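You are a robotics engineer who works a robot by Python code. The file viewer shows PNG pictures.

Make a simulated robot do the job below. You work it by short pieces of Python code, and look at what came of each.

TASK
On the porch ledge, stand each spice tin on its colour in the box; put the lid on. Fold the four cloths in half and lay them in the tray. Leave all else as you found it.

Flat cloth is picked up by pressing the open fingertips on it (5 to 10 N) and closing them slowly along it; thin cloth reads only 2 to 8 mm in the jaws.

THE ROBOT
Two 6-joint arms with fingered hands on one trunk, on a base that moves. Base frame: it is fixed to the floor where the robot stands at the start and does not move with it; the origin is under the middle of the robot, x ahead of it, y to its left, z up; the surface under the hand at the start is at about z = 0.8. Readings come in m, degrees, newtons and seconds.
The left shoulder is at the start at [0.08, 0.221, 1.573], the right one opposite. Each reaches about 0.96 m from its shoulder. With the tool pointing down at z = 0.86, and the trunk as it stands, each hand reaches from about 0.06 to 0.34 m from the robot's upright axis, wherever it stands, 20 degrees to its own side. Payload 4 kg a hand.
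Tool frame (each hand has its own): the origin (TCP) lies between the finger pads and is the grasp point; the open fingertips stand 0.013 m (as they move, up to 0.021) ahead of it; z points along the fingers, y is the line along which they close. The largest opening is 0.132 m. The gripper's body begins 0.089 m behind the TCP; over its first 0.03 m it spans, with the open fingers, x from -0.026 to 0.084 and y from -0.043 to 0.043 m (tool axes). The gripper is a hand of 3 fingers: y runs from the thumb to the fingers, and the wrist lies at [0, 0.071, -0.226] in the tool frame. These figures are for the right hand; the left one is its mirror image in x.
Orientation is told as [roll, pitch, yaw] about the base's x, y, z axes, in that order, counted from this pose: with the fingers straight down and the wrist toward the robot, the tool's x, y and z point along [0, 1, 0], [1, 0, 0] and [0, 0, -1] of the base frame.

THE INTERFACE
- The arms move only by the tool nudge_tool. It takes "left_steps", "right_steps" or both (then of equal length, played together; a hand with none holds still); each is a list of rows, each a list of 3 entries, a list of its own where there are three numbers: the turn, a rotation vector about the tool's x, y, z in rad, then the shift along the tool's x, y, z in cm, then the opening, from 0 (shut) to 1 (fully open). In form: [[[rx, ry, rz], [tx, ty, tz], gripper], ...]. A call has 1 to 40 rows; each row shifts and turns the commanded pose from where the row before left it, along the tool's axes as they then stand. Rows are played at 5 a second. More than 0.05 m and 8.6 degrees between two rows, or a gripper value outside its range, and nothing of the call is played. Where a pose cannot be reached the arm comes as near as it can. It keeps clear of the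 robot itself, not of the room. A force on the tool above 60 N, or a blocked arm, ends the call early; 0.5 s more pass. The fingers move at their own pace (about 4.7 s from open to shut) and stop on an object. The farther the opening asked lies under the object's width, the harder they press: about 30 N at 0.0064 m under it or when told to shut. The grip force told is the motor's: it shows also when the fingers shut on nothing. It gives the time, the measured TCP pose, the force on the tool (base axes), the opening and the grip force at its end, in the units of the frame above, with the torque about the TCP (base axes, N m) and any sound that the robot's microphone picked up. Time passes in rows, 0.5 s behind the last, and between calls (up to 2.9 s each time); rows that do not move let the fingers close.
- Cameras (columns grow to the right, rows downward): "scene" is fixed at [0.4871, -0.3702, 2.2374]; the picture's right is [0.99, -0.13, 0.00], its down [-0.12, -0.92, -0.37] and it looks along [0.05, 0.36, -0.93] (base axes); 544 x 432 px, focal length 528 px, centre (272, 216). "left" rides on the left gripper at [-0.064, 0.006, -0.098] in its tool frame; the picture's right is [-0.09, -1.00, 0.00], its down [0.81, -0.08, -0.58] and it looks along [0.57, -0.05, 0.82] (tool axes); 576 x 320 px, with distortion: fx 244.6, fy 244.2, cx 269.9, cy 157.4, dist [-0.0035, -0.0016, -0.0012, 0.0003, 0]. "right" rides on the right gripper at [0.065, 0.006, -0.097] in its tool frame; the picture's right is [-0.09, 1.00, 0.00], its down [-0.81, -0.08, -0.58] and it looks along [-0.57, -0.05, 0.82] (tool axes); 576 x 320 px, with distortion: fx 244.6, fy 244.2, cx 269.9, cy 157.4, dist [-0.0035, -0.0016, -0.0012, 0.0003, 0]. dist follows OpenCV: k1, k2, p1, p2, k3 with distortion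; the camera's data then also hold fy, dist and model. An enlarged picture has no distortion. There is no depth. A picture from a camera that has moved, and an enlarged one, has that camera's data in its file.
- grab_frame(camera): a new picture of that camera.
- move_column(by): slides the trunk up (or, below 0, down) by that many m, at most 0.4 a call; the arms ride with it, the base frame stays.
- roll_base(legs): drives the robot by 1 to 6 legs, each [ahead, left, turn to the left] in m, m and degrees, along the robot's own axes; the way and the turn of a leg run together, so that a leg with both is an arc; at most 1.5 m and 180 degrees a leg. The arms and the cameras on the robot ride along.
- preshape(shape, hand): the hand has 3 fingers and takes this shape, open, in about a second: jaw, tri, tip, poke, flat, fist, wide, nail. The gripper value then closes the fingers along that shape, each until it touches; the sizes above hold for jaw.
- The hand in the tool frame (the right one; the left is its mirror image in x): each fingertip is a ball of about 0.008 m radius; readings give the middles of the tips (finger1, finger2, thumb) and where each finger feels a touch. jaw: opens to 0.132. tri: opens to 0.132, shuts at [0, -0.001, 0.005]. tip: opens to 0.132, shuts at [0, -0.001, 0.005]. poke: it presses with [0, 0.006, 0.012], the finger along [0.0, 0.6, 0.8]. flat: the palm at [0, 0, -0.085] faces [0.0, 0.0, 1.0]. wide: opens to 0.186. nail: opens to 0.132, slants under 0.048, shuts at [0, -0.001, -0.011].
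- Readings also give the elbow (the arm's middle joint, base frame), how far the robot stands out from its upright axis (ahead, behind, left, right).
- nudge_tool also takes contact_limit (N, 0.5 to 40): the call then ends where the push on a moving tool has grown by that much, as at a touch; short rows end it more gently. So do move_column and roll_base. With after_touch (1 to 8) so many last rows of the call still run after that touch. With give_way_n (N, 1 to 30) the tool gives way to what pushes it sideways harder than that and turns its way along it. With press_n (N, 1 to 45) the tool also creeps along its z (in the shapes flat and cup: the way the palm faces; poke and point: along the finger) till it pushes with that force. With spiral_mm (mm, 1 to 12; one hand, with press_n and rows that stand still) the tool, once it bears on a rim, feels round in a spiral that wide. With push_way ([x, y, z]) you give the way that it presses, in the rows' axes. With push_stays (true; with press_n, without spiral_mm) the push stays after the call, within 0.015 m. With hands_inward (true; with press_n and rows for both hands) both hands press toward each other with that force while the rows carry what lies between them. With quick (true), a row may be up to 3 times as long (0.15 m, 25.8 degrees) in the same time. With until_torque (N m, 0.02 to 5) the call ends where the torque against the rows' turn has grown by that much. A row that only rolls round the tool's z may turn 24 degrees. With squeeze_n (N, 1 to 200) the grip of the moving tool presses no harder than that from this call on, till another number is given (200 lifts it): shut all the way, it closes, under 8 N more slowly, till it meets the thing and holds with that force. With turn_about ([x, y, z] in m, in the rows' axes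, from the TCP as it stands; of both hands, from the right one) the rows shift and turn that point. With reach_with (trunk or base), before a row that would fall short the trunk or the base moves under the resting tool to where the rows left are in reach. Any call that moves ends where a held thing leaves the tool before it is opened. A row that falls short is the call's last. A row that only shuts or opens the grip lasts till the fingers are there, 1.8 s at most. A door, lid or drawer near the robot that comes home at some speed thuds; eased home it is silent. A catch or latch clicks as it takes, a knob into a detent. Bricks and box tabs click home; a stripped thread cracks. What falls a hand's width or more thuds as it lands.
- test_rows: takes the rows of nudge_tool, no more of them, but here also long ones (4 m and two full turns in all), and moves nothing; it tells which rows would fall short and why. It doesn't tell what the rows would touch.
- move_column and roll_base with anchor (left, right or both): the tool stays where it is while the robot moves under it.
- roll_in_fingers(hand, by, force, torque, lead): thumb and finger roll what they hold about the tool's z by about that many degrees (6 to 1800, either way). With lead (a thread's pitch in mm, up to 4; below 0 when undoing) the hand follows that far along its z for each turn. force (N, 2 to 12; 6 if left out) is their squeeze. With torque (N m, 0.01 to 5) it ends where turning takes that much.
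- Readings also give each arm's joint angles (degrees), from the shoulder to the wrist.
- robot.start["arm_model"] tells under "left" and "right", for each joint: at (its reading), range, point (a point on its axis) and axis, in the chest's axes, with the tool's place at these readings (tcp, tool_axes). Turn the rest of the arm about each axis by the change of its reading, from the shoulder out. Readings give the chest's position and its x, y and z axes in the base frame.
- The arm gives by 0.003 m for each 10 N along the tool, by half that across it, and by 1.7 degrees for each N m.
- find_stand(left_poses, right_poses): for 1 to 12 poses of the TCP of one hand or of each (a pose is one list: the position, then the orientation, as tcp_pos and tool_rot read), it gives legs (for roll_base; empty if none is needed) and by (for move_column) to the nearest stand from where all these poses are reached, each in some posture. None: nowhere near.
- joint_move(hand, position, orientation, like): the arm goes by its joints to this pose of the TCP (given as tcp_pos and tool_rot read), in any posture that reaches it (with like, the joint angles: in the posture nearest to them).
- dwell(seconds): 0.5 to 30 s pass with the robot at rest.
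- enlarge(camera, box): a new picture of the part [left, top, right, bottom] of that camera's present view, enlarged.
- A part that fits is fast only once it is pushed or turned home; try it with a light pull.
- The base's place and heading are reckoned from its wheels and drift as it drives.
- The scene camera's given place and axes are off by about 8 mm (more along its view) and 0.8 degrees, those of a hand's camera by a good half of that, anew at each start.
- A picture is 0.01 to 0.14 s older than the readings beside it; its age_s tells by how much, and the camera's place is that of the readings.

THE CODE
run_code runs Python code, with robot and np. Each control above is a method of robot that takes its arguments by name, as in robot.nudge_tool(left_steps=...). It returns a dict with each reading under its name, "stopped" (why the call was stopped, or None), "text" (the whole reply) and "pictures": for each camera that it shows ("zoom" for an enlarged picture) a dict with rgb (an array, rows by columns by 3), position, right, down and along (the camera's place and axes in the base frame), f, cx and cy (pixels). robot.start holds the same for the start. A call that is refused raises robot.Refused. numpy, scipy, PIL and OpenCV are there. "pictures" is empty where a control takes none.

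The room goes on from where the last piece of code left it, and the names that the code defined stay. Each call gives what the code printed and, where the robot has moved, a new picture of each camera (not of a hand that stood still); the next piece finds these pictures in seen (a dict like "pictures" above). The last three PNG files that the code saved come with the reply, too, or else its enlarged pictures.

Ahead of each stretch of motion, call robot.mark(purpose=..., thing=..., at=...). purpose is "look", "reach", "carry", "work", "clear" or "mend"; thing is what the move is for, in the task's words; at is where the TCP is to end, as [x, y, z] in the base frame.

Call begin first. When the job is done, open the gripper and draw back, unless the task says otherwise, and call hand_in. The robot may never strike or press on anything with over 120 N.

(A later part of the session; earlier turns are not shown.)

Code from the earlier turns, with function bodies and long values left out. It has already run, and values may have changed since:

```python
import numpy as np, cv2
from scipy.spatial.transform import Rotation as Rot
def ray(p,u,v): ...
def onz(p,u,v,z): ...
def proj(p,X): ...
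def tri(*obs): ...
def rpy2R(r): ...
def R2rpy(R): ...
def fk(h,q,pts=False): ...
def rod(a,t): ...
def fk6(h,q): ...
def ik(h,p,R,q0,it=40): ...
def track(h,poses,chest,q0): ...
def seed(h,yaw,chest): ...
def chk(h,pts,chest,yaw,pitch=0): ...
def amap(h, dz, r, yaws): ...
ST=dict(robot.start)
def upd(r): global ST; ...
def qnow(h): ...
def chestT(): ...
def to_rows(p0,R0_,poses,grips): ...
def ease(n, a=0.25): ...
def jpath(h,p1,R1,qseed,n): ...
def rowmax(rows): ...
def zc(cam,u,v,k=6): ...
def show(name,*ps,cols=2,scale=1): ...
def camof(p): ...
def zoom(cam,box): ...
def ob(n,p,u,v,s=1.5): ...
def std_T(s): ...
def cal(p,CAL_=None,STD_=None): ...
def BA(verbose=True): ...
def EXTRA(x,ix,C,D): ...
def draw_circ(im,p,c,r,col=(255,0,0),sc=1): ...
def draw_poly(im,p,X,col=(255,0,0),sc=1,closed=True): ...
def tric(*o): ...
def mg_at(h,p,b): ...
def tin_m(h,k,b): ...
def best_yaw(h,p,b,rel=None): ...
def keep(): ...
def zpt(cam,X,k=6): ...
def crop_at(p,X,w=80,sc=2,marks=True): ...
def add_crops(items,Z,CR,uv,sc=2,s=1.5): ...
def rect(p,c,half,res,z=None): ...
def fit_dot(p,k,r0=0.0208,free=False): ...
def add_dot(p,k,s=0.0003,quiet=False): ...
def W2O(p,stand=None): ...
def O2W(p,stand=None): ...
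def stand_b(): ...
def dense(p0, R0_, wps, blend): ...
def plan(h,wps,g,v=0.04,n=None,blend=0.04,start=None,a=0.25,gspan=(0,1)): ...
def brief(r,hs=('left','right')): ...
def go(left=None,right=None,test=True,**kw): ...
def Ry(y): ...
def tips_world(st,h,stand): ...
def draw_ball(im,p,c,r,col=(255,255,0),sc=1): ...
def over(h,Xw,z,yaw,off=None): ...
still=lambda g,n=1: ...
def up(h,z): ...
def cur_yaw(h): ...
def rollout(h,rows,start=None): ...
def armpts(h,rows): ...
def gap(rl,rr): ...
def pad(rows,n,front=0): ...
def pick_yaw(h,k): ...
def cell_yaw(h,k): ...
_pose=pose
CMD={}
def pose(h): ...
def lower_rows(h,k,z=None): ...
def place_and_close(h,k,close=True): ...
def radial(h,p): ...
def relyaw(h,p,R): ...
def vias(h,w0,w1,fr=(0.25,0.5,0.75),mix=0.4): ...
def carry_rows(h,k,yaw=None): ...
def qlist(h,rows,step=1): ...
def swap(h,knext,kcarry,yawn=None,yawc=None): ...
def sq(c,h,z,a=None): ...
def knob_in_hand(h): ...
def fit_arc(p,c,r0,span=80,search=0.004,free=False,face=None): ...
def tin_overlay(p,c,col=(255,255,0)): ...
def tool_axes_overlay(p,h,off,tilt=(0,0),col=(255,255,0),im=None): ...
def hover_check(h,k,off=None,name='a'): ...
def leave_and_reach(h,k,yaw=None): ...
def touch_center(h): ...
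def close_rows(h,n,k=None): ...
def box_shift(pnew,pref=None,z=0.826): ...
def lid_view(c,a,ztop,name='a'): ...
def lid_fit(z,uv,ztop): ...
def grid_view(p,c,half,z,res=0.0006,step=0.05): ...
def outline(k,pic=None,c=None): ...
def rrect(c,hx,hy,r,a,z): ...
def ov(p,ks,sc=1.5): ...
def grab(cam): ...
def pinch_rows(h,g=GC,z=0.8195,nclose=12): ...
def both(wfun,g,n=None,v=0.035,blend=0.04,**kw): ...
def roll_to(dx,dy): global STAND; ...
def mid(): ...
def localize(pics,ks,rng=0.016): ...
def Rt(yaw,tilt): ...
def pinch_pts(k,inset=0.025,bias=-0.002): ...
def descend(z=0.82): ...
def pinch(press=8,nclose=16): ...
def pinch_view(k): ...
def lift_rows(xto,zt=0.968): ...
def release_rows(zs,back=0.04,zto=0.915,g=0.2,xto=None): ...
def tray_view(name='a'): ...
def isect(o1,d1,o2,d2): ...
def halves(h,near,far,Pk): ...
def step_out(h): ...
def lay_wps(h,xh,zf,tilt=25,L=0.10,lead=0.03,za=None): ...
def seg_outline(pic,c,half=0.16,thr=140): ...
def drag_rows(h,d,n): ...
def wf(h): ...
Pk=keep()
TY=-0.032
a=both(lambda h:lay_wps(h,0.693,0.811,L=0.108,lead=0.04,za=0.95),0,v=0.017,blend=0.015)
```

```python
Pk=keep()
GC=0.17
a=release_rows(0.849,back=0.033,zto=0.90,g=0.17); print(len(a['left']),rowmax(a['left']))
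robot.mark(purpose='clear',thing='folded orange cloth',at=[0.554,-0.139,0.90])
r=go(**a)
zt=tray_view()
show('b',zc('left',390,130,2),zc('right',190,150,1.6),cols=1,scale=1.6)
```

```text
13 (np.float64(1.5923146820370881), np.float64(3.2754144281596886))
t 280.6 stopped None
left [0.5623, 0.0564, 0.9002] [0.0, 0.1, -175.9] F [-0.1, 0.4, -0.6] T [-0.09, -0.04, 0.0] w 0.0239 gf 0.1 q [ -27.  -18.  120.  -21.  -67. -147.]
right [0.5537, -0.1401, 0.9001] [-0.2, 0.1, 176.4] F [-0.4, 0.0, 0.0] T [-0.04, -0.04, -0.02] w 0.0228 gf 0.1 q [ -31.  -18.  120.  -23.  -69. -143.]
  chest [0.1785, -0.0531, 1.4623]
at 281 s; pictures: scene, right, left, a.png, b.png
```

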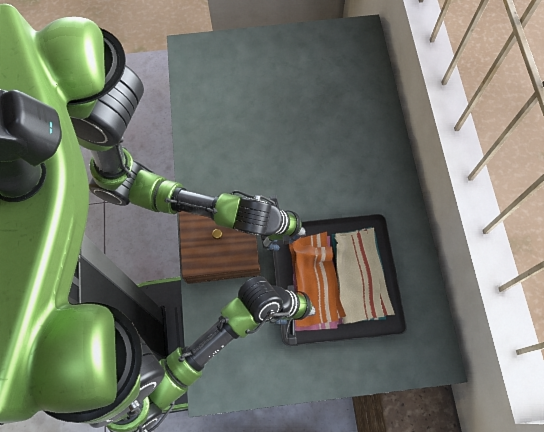

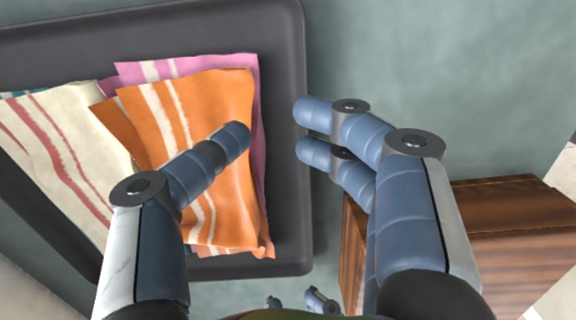

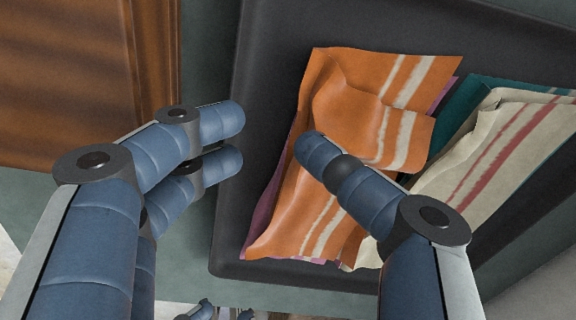

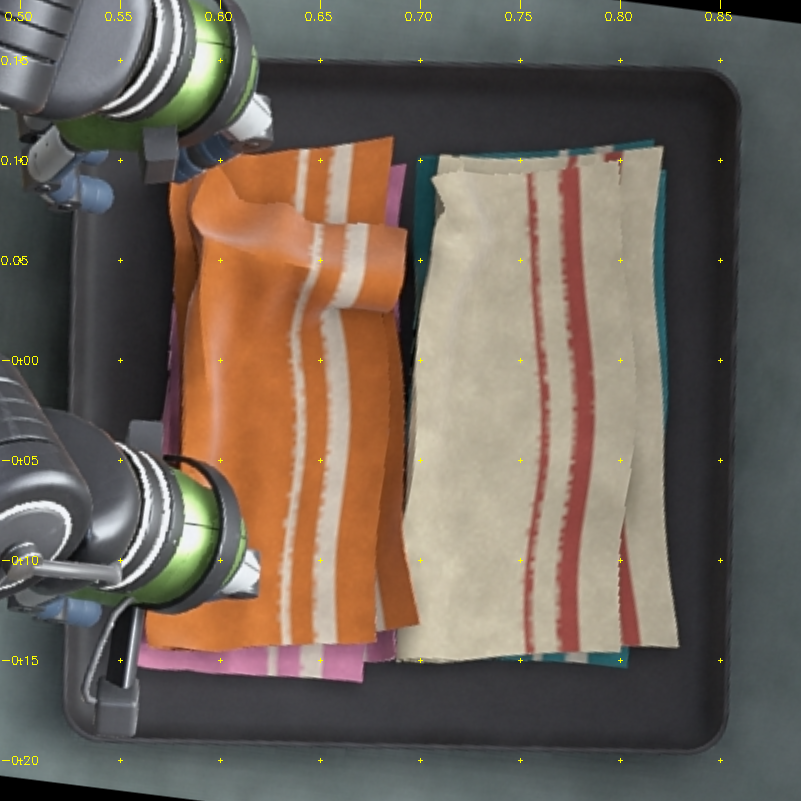

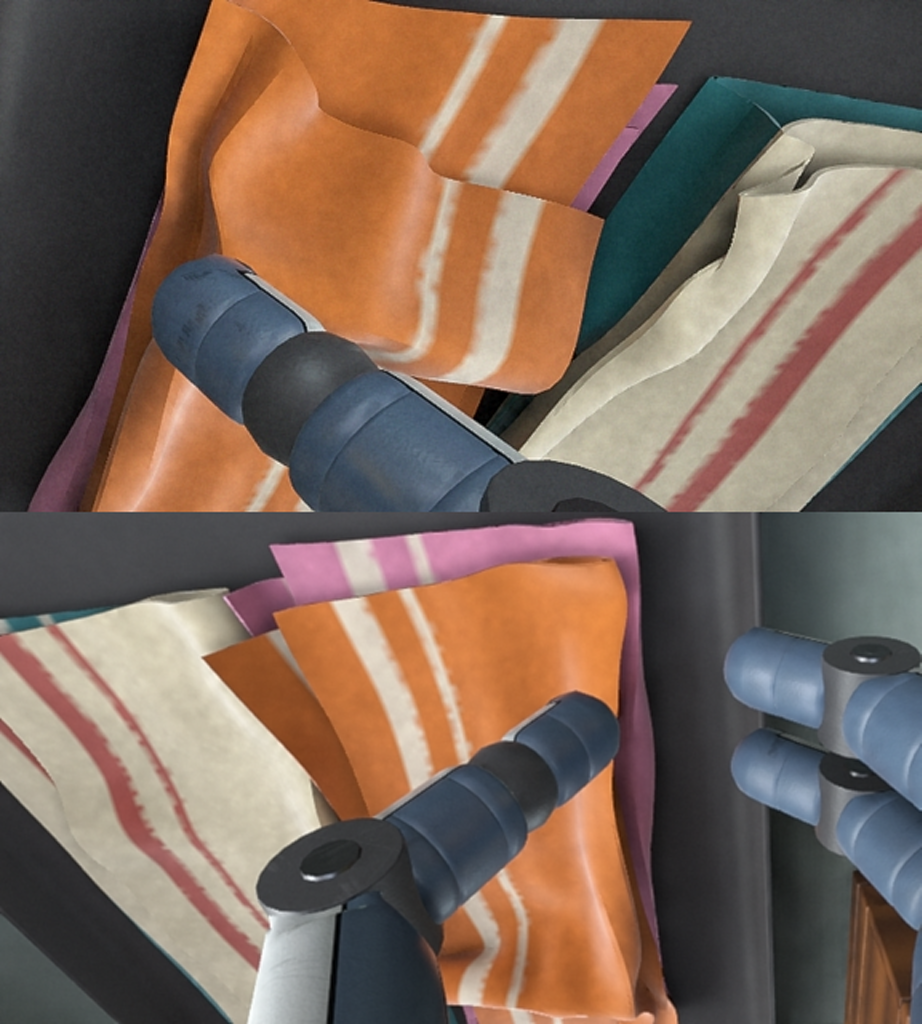

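```python
Pk=keep(); z1=zc('left',390,130,2); z2=zc('right',190,150,1.6)
def sp(px,py,zt=zt): return (cal(zt),*proj(cal(zt),[0.49+px*0.0005,0.18-py*0.0005,0.808]))
for n_,(u,v),(px,py) in [('top corner',(604,219),(406,229)),('flute apex',(555,388),(390,315)),('bottom corner',(690,22),(394,137)),('stripe at top edge',(500,190),(347,224)),('edge kink',(318,105),(235,198)),('beige crest',(742,196),(432,178)),('teal corner',(716,78),(416,156)),('pink corner',(676,86),(406,164))]:
    print(n_,tri((cal(z1),u/1.6,v/1.6),sp(px,py)))
for n_,(u,v),(px,py) in [('top corner R',(273,613),(376,642)),('bottom corner R',(202,657),(419,625)),('crest R',(614,560),(146,645)),('pink crest',(632,521),(137,665))]:
    print(n_,tri((cal(z2),u/1.6,(v-512)/1.6),sp(px,py)))
```

```text
top corner (array([0.693 , 0.0655, 0.8085]), [0.0001, 0.0001])
flute apex (array([0.687 , 0.0215, 0.8281]), [0.0064, 0.0064])
bottom corner (array([0.6875, 0.1128, 0.8035]), [0.0002, 0.0002])
stripe at top edge (array([0.6632, 0.0677, 0.8083]), [0.0004, 0.0004])
edge kink (array([0.6075, 0.0797, 0.8128]), [0.0004, 0.0004])
beige crest (array([0.7026, 0.0841, 0.8296]), [0.0, 0.0])
teal corner (array([0.6984, 0.1028, 0.8068]), [0.0004, 0.0004])
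pink corner (array([0.6935, 0.0992, 0.8037]), [0.0002, 0.0002])
top corner R (array([ 0.6773, -0.1421,  0.8134]), [0.0003, 0.0003])
bottom corner R (array([ 0.6966, -0.1357,  0.8273]), [0.0001, 0.0001])
crest R (array([ 0.5641, -0.1445,  0.8149]), [0.0018, 0.0018])
pink crest (array([ 0.5602, -0.1497,  0.788 ]), [0.0006, 0.0006])
at 281 s; pictures: 404_zoom.png, 405_zoom.png
```

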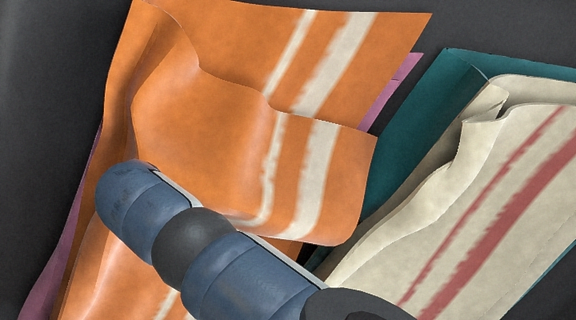

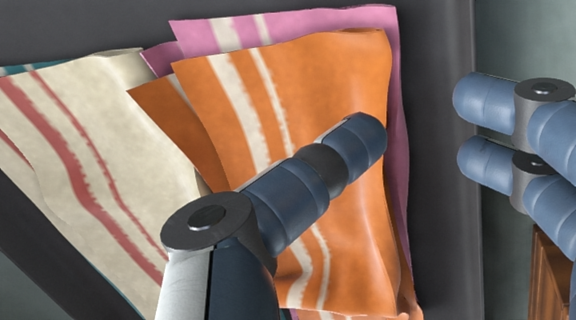

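```python
robot.mark(purpose='work',thing='orange cloth (smooth its top corner)',at=list(W2O([0.668,0.098,0.82])))
r=upd(robot.preshape(shape='poke',hand='left')); print(r['text'])
g=grab('left'); show('a',g,zoom('scene',[230,180,350,275]),scale=1.4)
```

```text
t: 282.2
left_tcp_pos: [0.5623, 0.0562, 0.9]
left_tool_rot: [0.0, 0.1, -175.9]
left_force: [-0.1, 0.3, -0.6]
left_torque: [-0.08, -0.03, 0.0]
left_width: 0.0
left_grip_force: 0.1
left_shape: poke
left_fingertips: [[-0.0118, 0.0135, -0.0211], [0.0119, 0.0147, -0.0201], [0.0, 0.0255, -0.0138]]
left_joint angles: [-26.6, -18.3, 0.0, 119.9, -20.9, -67.0, -147.2]
left_elbow: [0.184, 0.204, 1.094]
right_tcp_pos: [0.5536, -0.1402, 0.9]
right_tool_rot: [-0.2, 0.1, 176.4]
right_force: [-0.7, 0.3, -0.1]
right_torque: [-0.08, -0.09, -0.04]
right_width: 0.0228
right_grip_force: 0.1
right_shape: jaw
right_fingertips: [[0.0123, 0.019, 0.0043], [-0.0129, 0.0205, 0.0049], [0.0006, -0.019, 0.0042]]
right_joint angles: [-31.4, -18.0, 0.0, 119.7, -23.3, -68.6, -142.7]
right_elbow: [0.189, -0.3159, 1.094]
trunk travel left (down, up): [-0.715, 0.125]
robot x, y, heading: [0.1769, -0.0539, 0.2]
stands out: [0.44, 0.29, 0.33, 0.33]
chest position: [0.1785, -0.0531, 1.4623]
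chest axes: [[1.0, 0.0017, -0.0009], [-0.0017, 1.0, 0.0], [0.0009, 0.0, 1.0]]
at 282 s; pictures: scene, left, a.png
```

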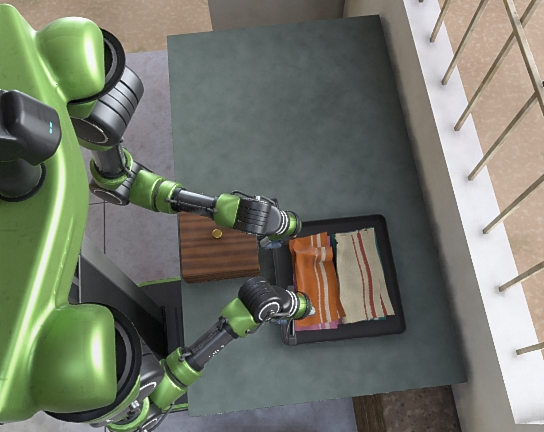

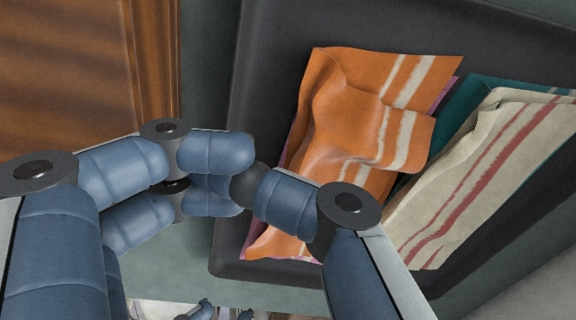

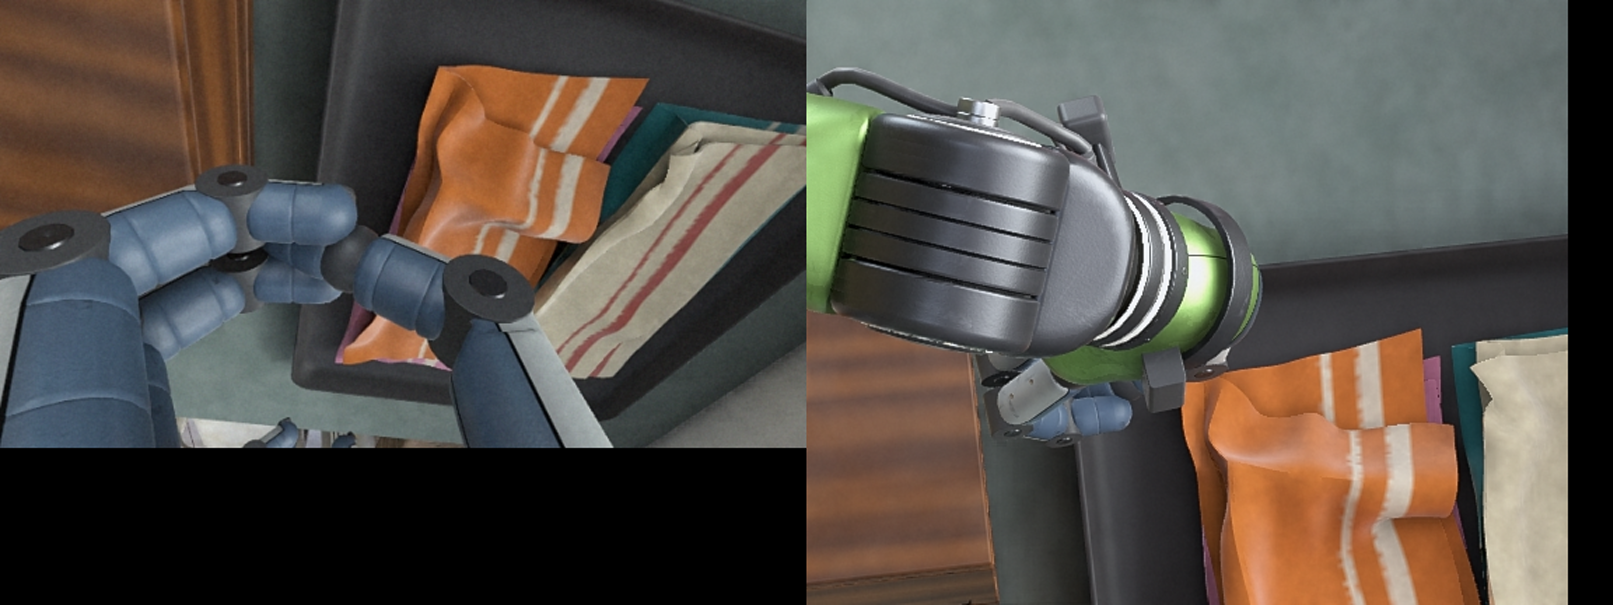

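```python
TIP=np.array([0,0.006,0.012])
def tip_pose(Xw,R,tip=None): return W2O(Xw)-R@(TIP if tip is None else tip),R
Rp=Rt(-170,15)
rows=plan('left',[tip_pose([0.67,0.057,0.868],Rp)],1.0,n=7)+still(1.0,1)
r=go(left=rows); print(r['left_fingertips'],r['left_shape'])
```

```text
t 284.4 stopped None
left [0.6815, 0.0449, 0.8809] [2.7, 14.7, -169.6] F [-0.3, 0.4, 0.0] T [-0.11, -0.1, -0.01] w 0.0 gf 0.2 q [ -24.   -8.  104.  -34.  -51. -134.]
  chest [0.1787, -0.0532, 1.4623]
[[-0.0121, 0.0164, -0.0261], [0.0117, 0.0177, -0.0255], [-0.0007, 0.0262, -0.0201]] poke
at 284 s; pictures: scene, left
```

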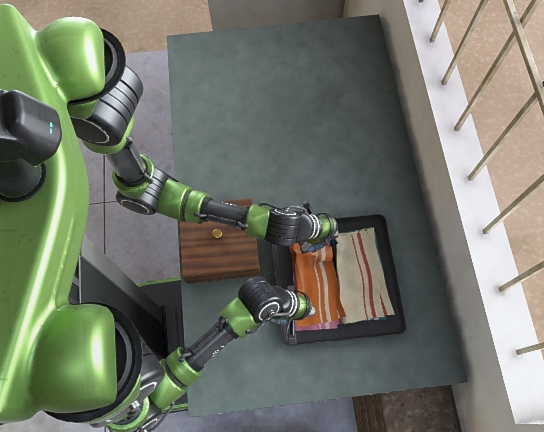

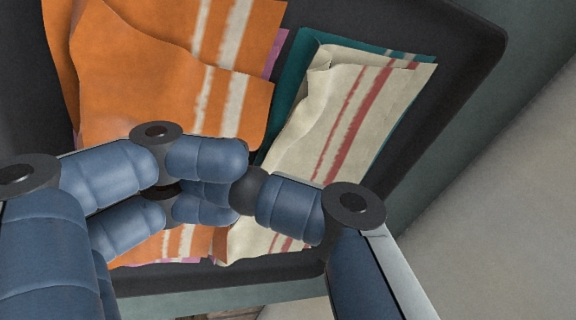

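```python
r=upd(robot.preshape(shape='jaw',hand='left')); brief(r,['left']); print(r['left_fingertips'])
GT=0.7; TH=np.array([0,-0.055,0.004])
Rth=Ry(-130)@Rot.from_rotvec([np.radians(-18),0,0]).as_matrix()
print('thumb vs fingers z',(Rth@TH)[2],(Rth@[0,0.055,0.005])[2])
w=[tip_pose([0.671,0.058,0.855],Rth,TH),tip_pose([0.671,0.058,0.828],Rth,TH)]
rows=plan('left',w,(1.0,GT),v=0.03,blend=0.015,gspan=(0,0.5)); print(len(rows),gap(rows,still(0.17,len(rows))),w[-1][0])
print(robot.test_rows(left_steps=rows)['text'])
```

```text
t 285.3 stopped None
left [0.6816, 0.0451, 0.8806] [2.7, 14.7, -169.6] F [-0.4, 0.1, 0.3] T [-0.06, -0.08, 0.0] w 0.1319 gf 0.1 q [ -24.   -8.  104.  -34.  -51. -134.]
  chest [0.1789, -0.0532, 1.4623]
[[-0.0122, 0.0753, 0.0046], [0.0117, 0.0773, 0.0051], [0.0006, -0.0738, 0.0064]]
thumb vs fingers z -0.020800160755802724 0.01224065210914634
14 (np.float64(0.167), 4, np.float64(24.2), np.float64(28.0)) [0.647  0.0058 0.8488]
every row is in reach
left fingertips at the last pose, as now bent (base frame): [[0.59, -0.043, 0.868], [0.607, -0.059, 0.868], [0.691, 0.058, 0.821]]
at 285 s; pictures: scene, left
```

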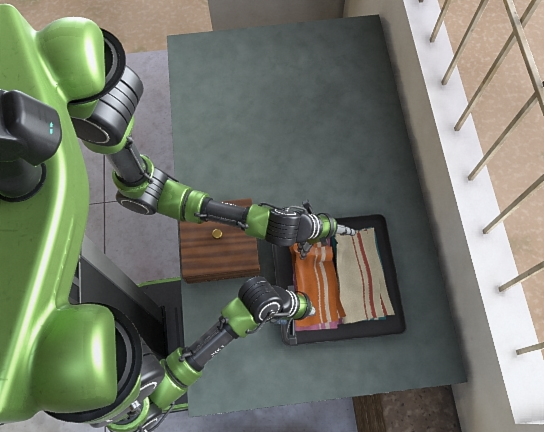

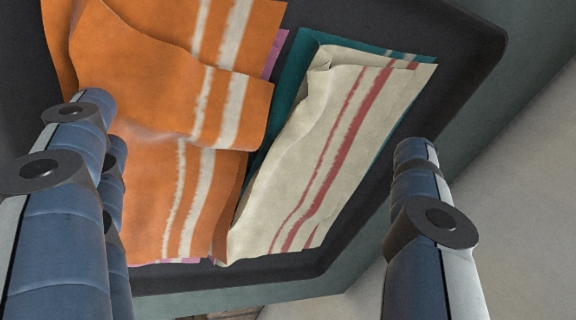

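```python
r=go(left=rows); print(r['left_fingertips'])
def thumb_w(h='left'):
    p,R=_pose(h); return O2W(p+R@np.array(ST[h+'_fingertips'][2]))
print(thumb_w())
show('a',zc('left',380,140,2.5),scale=1.6)
```

```text
t 288.7 stopped None
left [0.6469, 0.0054, 0.8493] [0.2, -17.9, -130.4] F [1.0, 0.2, -0.5] T [-0.07, 0.15, -0.01] w 0.0931 gf 0.0 q [ -22.    6.   89.  -21.  -88. -109.]
  chest [0.1794, -0.0534, 1.4623]
[[-0.012, 0.0535, 0.0051], [0.0117, 0.0537, 0.0054], [-0.0002, -0.0557, 0.0039]]
[0.6715 0.058  0.8285]
at 289 s; pictures: scene, left, a.png
```

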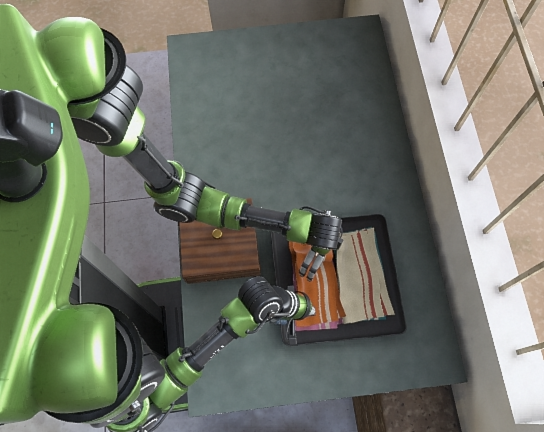

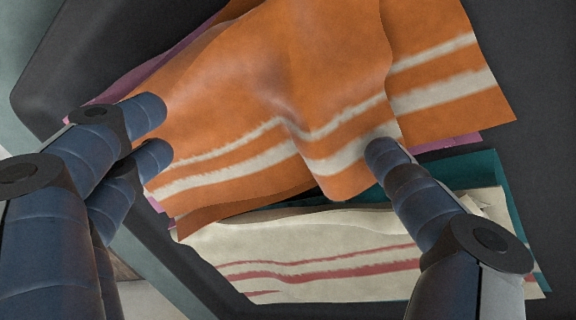

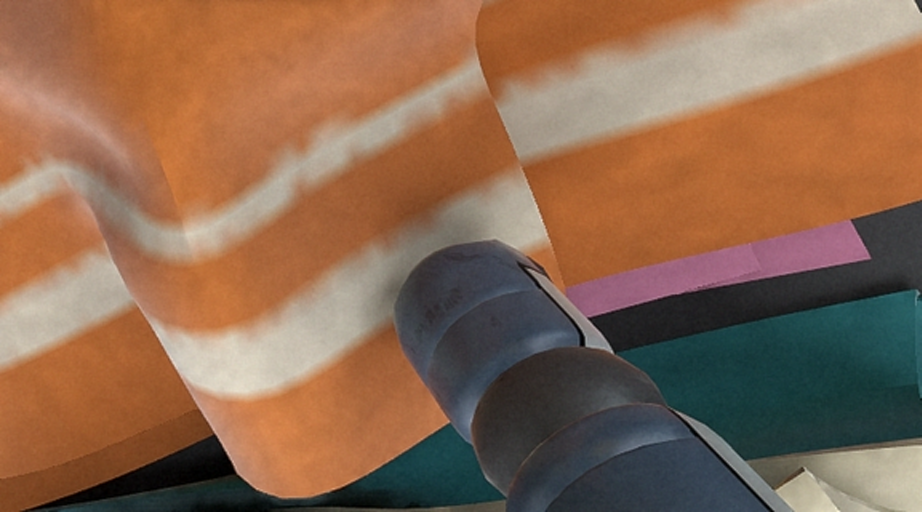

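```python
print(pose('left'), pose('right'))
print(thumb_w())
```

```text
(array([0.6469, 0.0054, 0.8493]), array([[ 0.7622, -0.6167, -0.1965],
       [-0.6473, -0.7247, -0.2363],
       [ 0.0033,  0.3074, -0.9516]])) (array([ 0.5538, -0.1405,  0.8999]), array([[-0.0628, -0.998 ,  0.002 ],
       [-0.998 ,  0.0628,  0.0034],
       [-0.0035, -0.0017, -1.    ]]))
[0.6715 0.058  0.8285]
at 289 s; pictures: none, as the robot has not moved
```

```python
zt=tray_view('a')
pl=robot.grab_frame(camera='left')['pictures']['left']
pr=robot.grab_frame(camera='right')['pictures']['right']
show('b',pl,scale=2)
show('c',pr,scale=2)
print(ST['left_fingertips'], ST['left_force'] if 'left_force' in ST else [k for k in ST])
print(CMD)
```

```text
[[-0.012, 0.0535, 0.0051], [0.0117, 0.0537, 0.0054], [-0.0002, -0.0557, 0.0039]] [1.0, 0.2, -0.5]
{}
at 289 s; pictures: a.png, b.png, c.png
```

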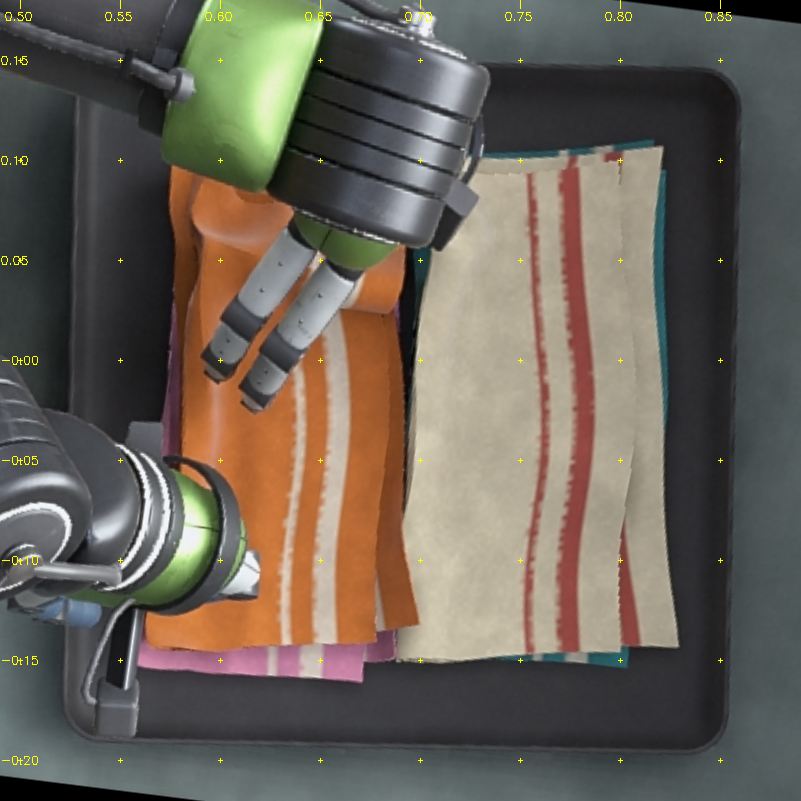

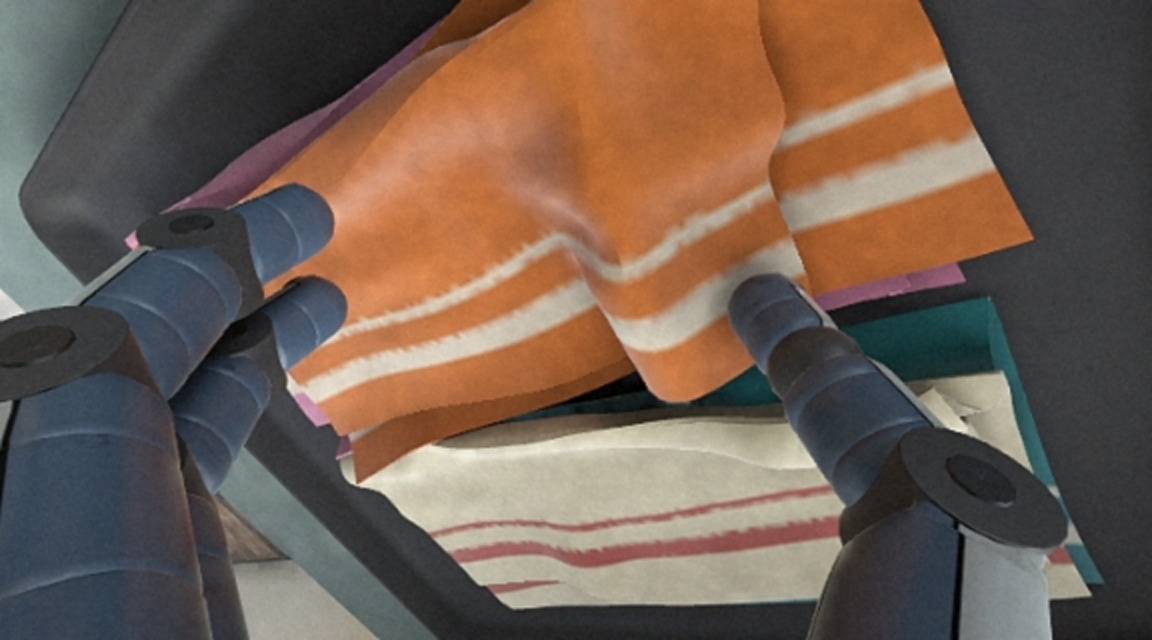

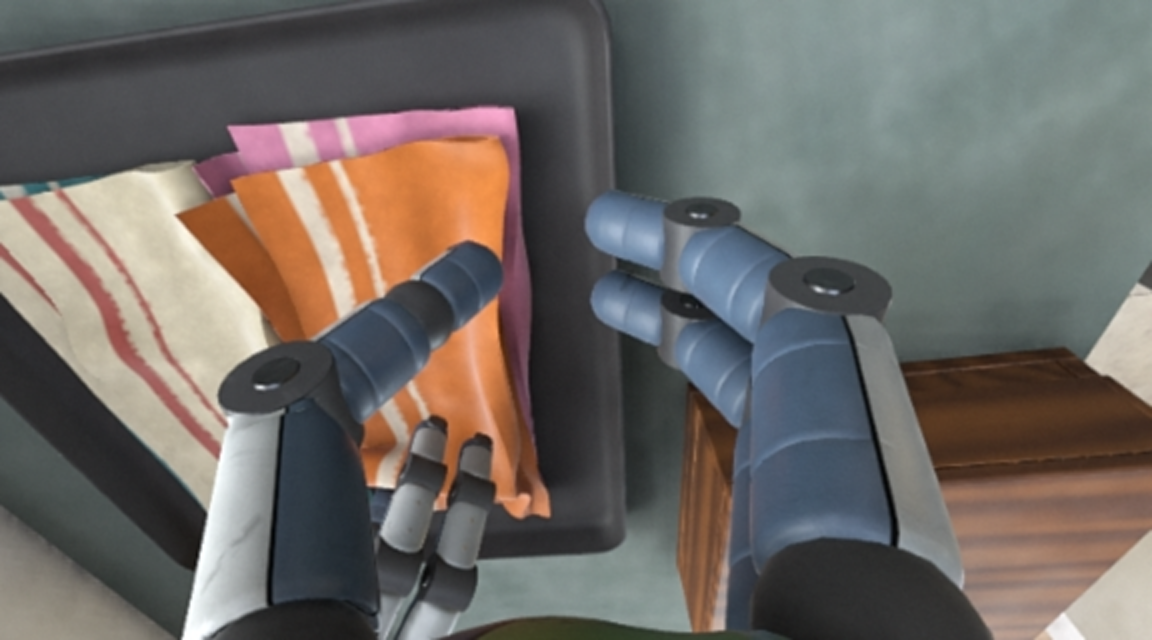

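```python
tgt,_=tip_pose([0.6715,0.058,0.8125],Rth,TH)
robot.mark(purpose='work',thing='orange cloth (smooth its top corner)',at=[float(x) for x in tgt])
rows=plan('left',[(tgt,Rth)],GT,n=10,a=0.05)
r=go(left=rows,contact_limit=3)
print(r['text'])
print(thumb_w())
pl=robot.grab_frame(camera='left')['pictures']['left']
show('b',pl,scale=2)
```

```text
t 291.0 stopped stopped in row 9 (left hand): the force on the tool changed by as much as was asked; the commanded pose now lies on the row's line, as far along as the tool got
left [0.6475, 0.0062, 0.8393] [0.1, -17.8, -129.9] F [0.7, 0.5, 1.2] T [-0.04, 0.07, -0.01] w 0.0927 gf 0.0 q [ -22.    6.   87.  -21.  -86. -108.]
  > stopped in row 9 (left hand): the force on the tool changed by as much as was asked; the commanded pose now lies on the row's line, as far along as the tool got
  chest [0.1794, -0.0534, 1.4623]
t: 291.0
left_tcp_pos: [0.6475, 0.0062, 0.8393]
left_tool_rot: [0.1, -17.8, -129.9]
left_force: [0.7, 0.5, 1.2]
left_torque: [-0.04, 0.07, -0.01]
left_width: 0.0927
left_grip_force: 0.0
left_shape: jaw
left_fingertips: [[-0.012, 0.0535, 0.0051], [0.0117, 0.0537, 0.0054], [0.0005, -0.0543, 0.0038]]
left_joint angles: [-22.4, 6.1, 0.0, 87.4, -21.2, -86.5, -107.6]
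left_elbow: [0.329, 0.138, 1.094]
right_tcp_pos: [0.554, -0.1404, 0.8999]
right_tool_rot: [-0.2, 0.1, 176.4]
right_force: [-0.4, 0.1, -0.3]
right_torque: [-0.05, -0.06, -0.02]
right_width: 0.0228
right_grip_force: 0.0
right_shape: jaw
right_fingertips: [[0.0123, 0.019, 0.0043], [-0.0129, 0.0205, 0.0049], [0.0006, -0.019, 0.0042]]
right_joint angles: [-31.4, -18.1, 0.0, 119.7, -23.4, -68.6, -142.6]
right_elbow: [0.189, -0.3159, 1.094]
left joints allow a turn about the tool's z of: [60.0, -50.0]
trunk travel left (down, up): [-0.715, 0.125]
robot x, y, heading: [0.1769, -0.0539, 0.2]
stands out: [0.54, 0.29, 0.31, 0.34]
chest position: [0.1794, -0.0534, 1.4623]
chest axes: [[1.0, 0.0017, -0.0015], [-0.0017, 1.0, 0.0002], [0.0015, -0.0002, 1.0]]
stopped in row 9 (left hand): the force on the tool changed by as much as was asked; the commanded pose now lies on the row's line, as far along as the tool got
[0.6715 0.0577 0.8191]
at 291 s; pictures: scene, left, b.png
```

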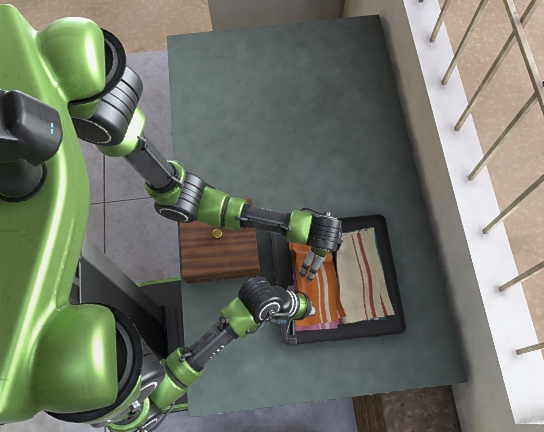

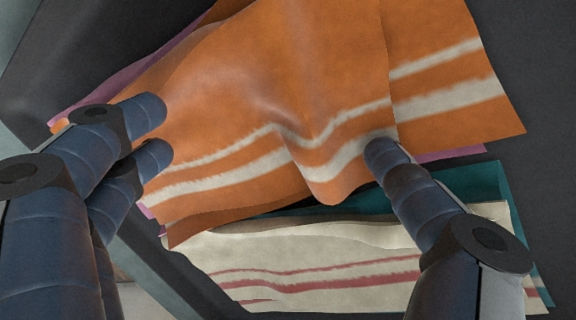

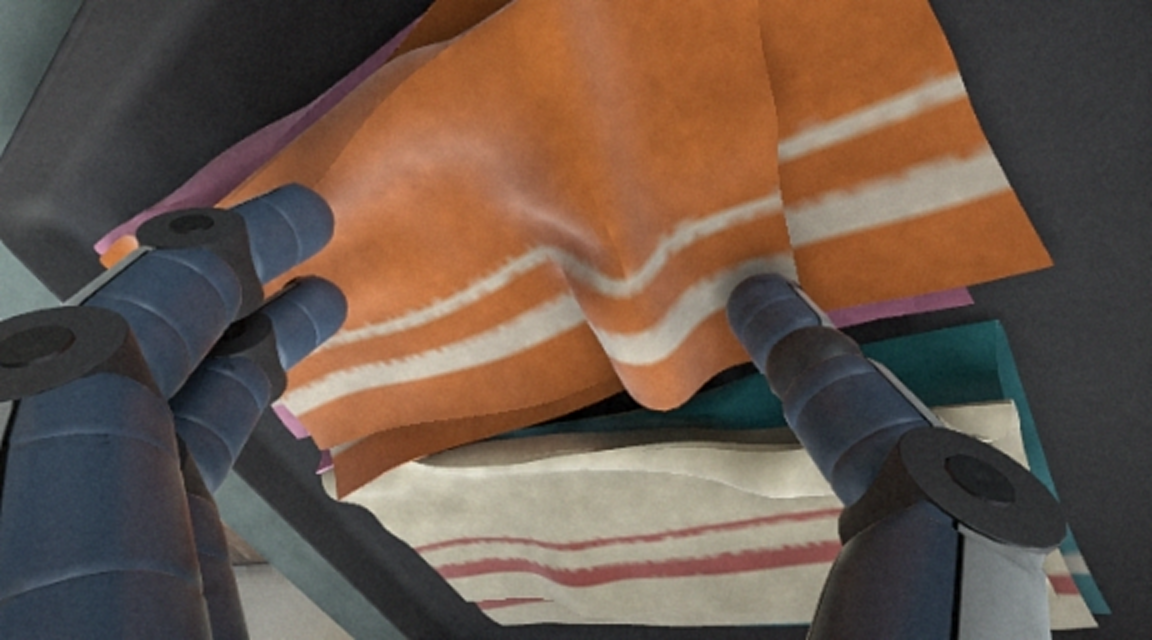

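```python
p0,R0=_pose('left')
tgt=p0+np.array([-0.0015,0.02,-0.0003])
robot.mark(purpose='work',thing='orange cloth (smooth its top corner)',at=[float(x) for x in tgt])
CMD.pop('left',None)
rows=plan('left',[(tgt,R0)],GT,n=6,start=(p0,R0))
r=go(left=rows)
print(thumb_w(), ST['left_fingertips'])
pl=robot.grab_frame(camera='left')['pictures']['left']
show('b',pl,scale=2)
zt=tray_view('a')
```

```text
t 292.6 stopped None
left [0.6452, 0.0261, 0.8393] [-0.3, -17.9, -129.9] F [1.4, -1.1, 2.2] T [0.08, 0.08, -0.07] w 0.0935 gf 0.1 q [ -20.    5.   89.  -21.  -86. -110.]
  chest [0.179, -0.0535, 1.4623]
[ 0.6439 -0.015   0.83  ] [[-0.012, 0.0535, 0.0051], [0.0117, 0.0537, 0.0054], [0.0005, -0.0543, 0.0038]]
at 293 s; pictures: scene, left, b.png, a.png
```

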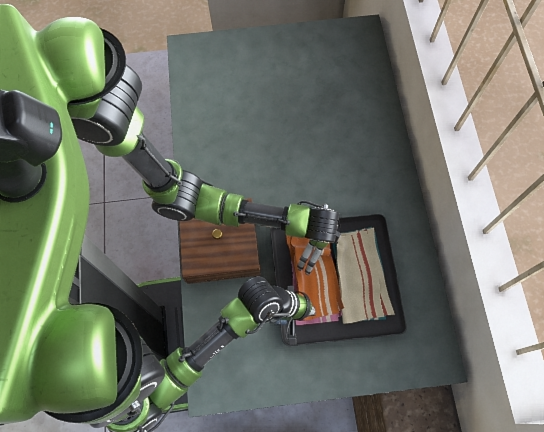

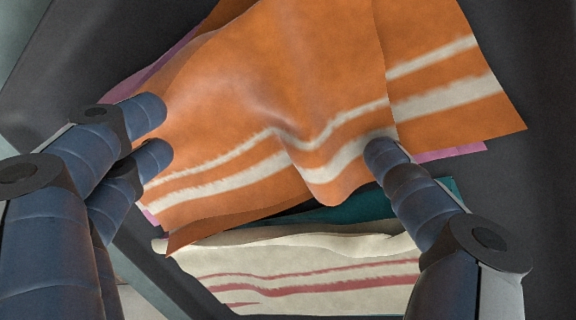

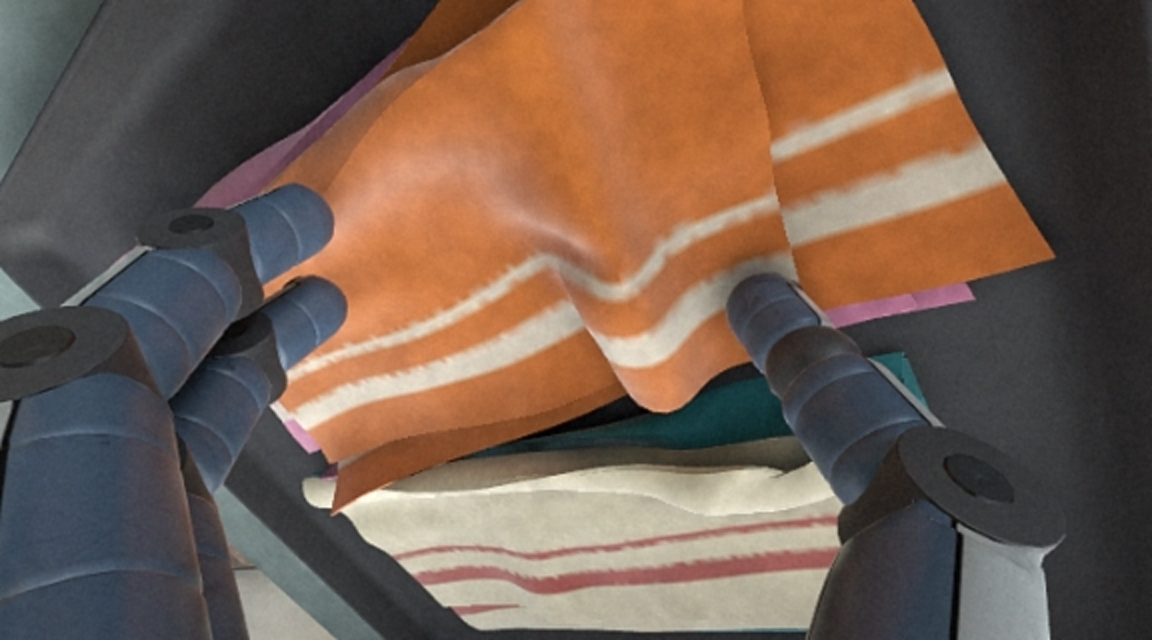

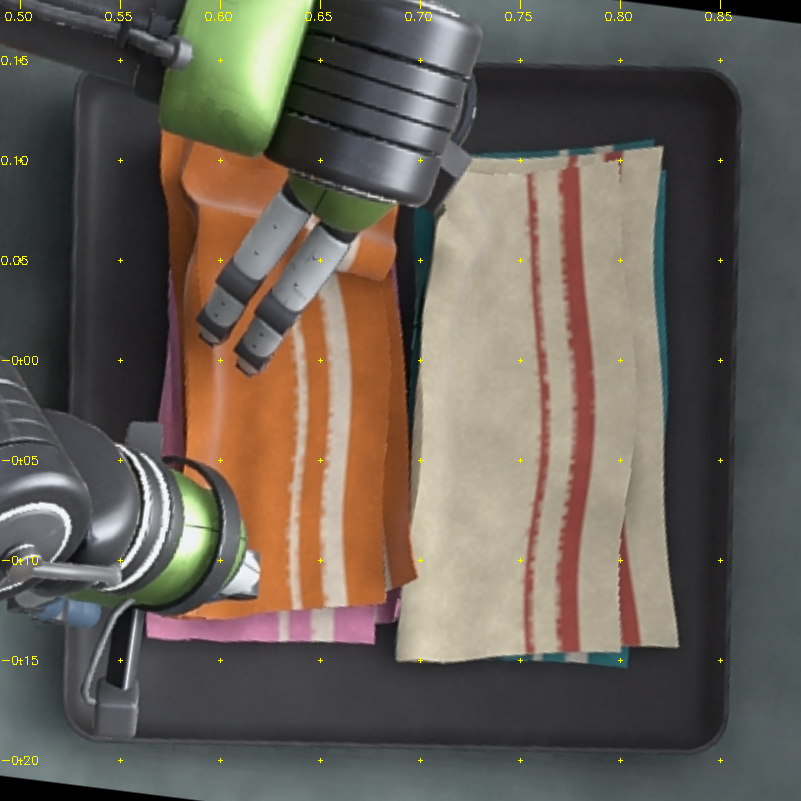

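```python
R0=np.array([[0,1,0],[1,0,0],[0,0,-1.]])
print(thumb_w(), _pose('left'), _pose('right'))
```

```text
[0.6686 0.0775 0.819 ] (array([0.6452, 0.0261, 0.8393]), array([[ 0.7661, -0.6104, -0.2012],
       [-0.6427, -0.73  , -0.2324],
       [-0.005 ,  0.3074, -0.9516]])) (array([ 0.5537, -0.1405,  0.8999]), array([[-0.0628, -0.998 ,  0.002 ],
       [-0.998 ,  0.0628,  0.0034],
       [-0.0035, -0.0017, -1.    ]]))
at 293 s; pictures: none, as the robot has not moved
```

```python
Rr=Ry(176)
A=W2O([0.652,-0.092,0.858]); B=W2O([0.652,-0.092,0.830])
rr=plan('right',[(A+np.array([-0.01,0,0.01]),Rr),(B,Rr)],0.17,v=0.03,blend=0.03)
print(len(rr), gap(still(GT,len(rr)),rr))
print(robot.test_rows(right_steps=rr)['text'])
```

```text
7 (np.float64(0.131), 5, np.float64(29.1), np.float64(28.3))
every row is in reach
right fingertips at the last pose, as now bent (base frame): [[0.636, -0.115, 0.825], [0.637, -0.091, 0.825], [0.676, -0.105, 0.826]]
at 293 s; pictures: scene
```

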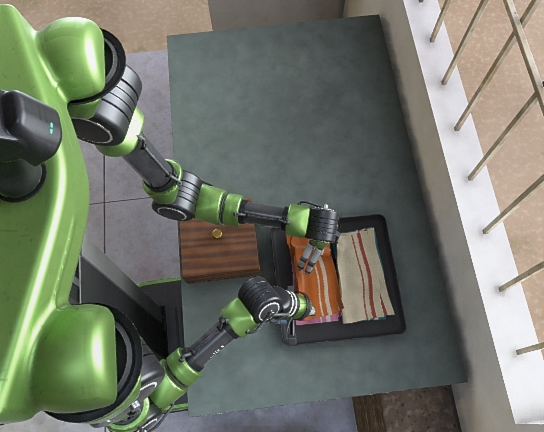

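```python
robot.mark(purpose='reach',thing='orange cloth (hold its right end)',at=[float(x) for x in B+np.array([0,0,-0.008])])
rr=plan('right',[(A+np.array([-0.01,0,0.01]),Rr),(B,Rr)],0.17,n=9,blend=0.03)
r=go(right=rr)
r=go(right=still(0.17,3),press_n=7,test=False)
print(r['text'])
print(thumb_w())
pl=robot.grab_frame(camera='left')['pictures']['left']
pr=robot.grab_frame(camera='right')['pictures']['right']
show('b',pl,pr)
```

```text
t 295.0 stopped None
right [0.6562, -0.1045, 0.8306] [-0.2, -0.1, 175.9] F [-0.4, 0.0, 0.5] T [-0.01, -0.04, -0.01] w 0.0228 gf 0.1 q [ -28.   -2.   93.  -24.  -58. -141.]
  chest [0.1794, -0.0533, 1.4623]
t 296.1 stopped None
right [0.6566, -0.1042, 0.823] [-0.2, 0.0, 175.8] F [-0.4, 0.2, 1.3] T [-0.11, -0.1, -0.01] w 0.0224 gf 0.0 q [ -28.   -2.   92.  -24.  -57. -141.]
  chest [0.1796, -0.0532, 1.4623]
t: 296.1
left_tcp_pos: [0.6451, 0.0264, 0.839]
left_tool_rot: [-0.3, -17.9, -129.8]
left_force: [1.2, -0.7, 1.4]
left_mean force: [1.19, -0.63, 1.8]
left_torque: [0.06, 0.11, -0.05]
left_width: 0.0916
left_grip_force: 0.1
left_shape: jaw
left_fingertips: [[-0.012, 0.0535, 0.0051], [0.0117, 0.0537, 0.0054], [-0.0002, -0.0549, 0.0043]]
left_joint angles: [-20.0, 4.9, 0.0, 88.8, -20.9, -86.3, -110.1]
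left_elbow: [0.322, 0.144, 1.092]
right_tcp_pos: [0.6566, -0.1042, 0.823]
right_tool_rot: [-0.2, 0.0, 175.8]
right_force: [-0.4, 0.2, 1.3]
right_mean force: [-0.48, 0.3, 0.65]
right_torque: [-0.11, -0.1, -0.01]
right_width: 0.0224
right_grip_force: 0.0
right_shape: jaw
right_fingertips: [[0.0123, 0.019, 0.0043], [-0.0129, 0.0205, 0.0049], [0.0006, -0.019, 0.0042]]
right_joint angles: [-27.9, -1.5, 0.0, 91.6, -23.9, -57.0, -140.6]
right_elbow: [0.282, -0.261, 1.087]
right joints allow a turn about the tool's z of: [50.0, -20.0]
trunk travel left (down, up): [-0.715, 0.125]
robot x, y, heading: [0.1769, -0.0539, 0.2]
stands out: [0.54, 0.29, 0.31, 0.32]
chest position: [0.1796, -0.0532, 1.4623]
chest axes: [[1.0, 0.0017, -0.0016], [-0.0017, 1.0, 0.0001], [0.0016, -0.0001, 1.0]]
[0.6681 0.0786 0.818 ]
at 296 s; pictures: scene, right, b.png
```

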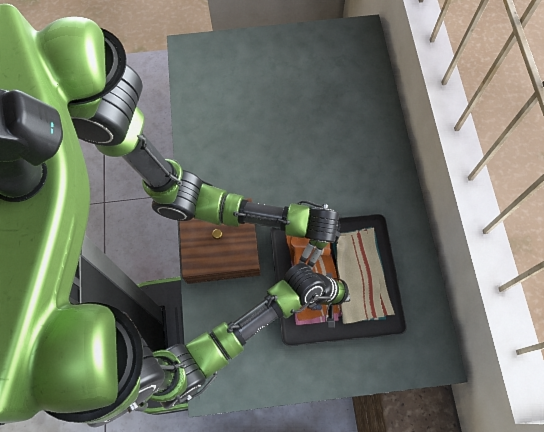

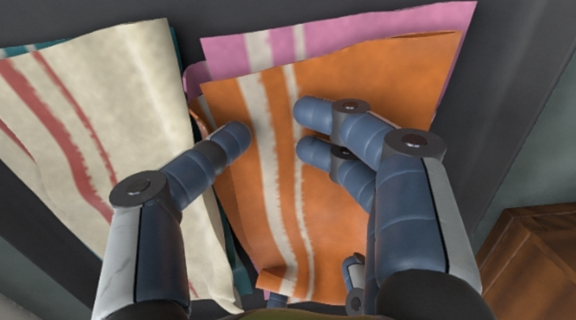

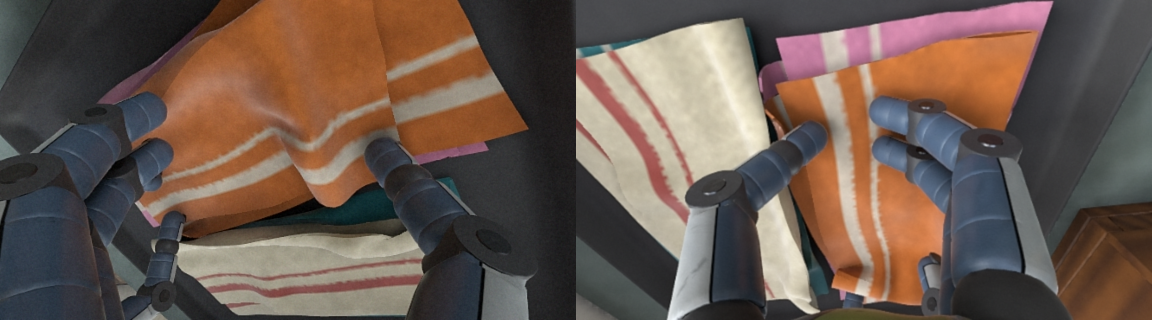

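```python
p1,R1=_pose('right')
tgt=p1+np.array([0.0,-0.02,0])
robot.mark(purpose='work',thing='orange cloth (smooth its top layer)',at=[float(x) for x in tgt])
rr=still(0.17,4)+plan('right',[(tgt,R1)],0.17,n=7,start=(p1,R1))
r=go(right=rr,press_n=7,test=False)
print(ST['left_force'],thumb_w())
pl=robot.grab_frame(camera='left')['pictures']['left']
pr=robot.grab_frame(camera='right')['pictures']['right']
show('b',pl,scale=2)
zt=tray_view('a')
```

```text
t 298.9 stopped None
right [0.6569, -0.1223, 0.8207] [-0.4, 0.1, 175.9] F [-0.3, 3.5, 8.0] T [-0.08, -0.03, -0.01] w 0.0122 gf 0.3 q [ -25.   -3.   92.  -22.  -55. -143.]
  chest [0.1787, -0.0526, 1.4623]
[1.0, -0.6, 0.1] [0.6692 0.0799 0.818 ]
at 299 s; pictures: scene, right, b.png, a.png
```

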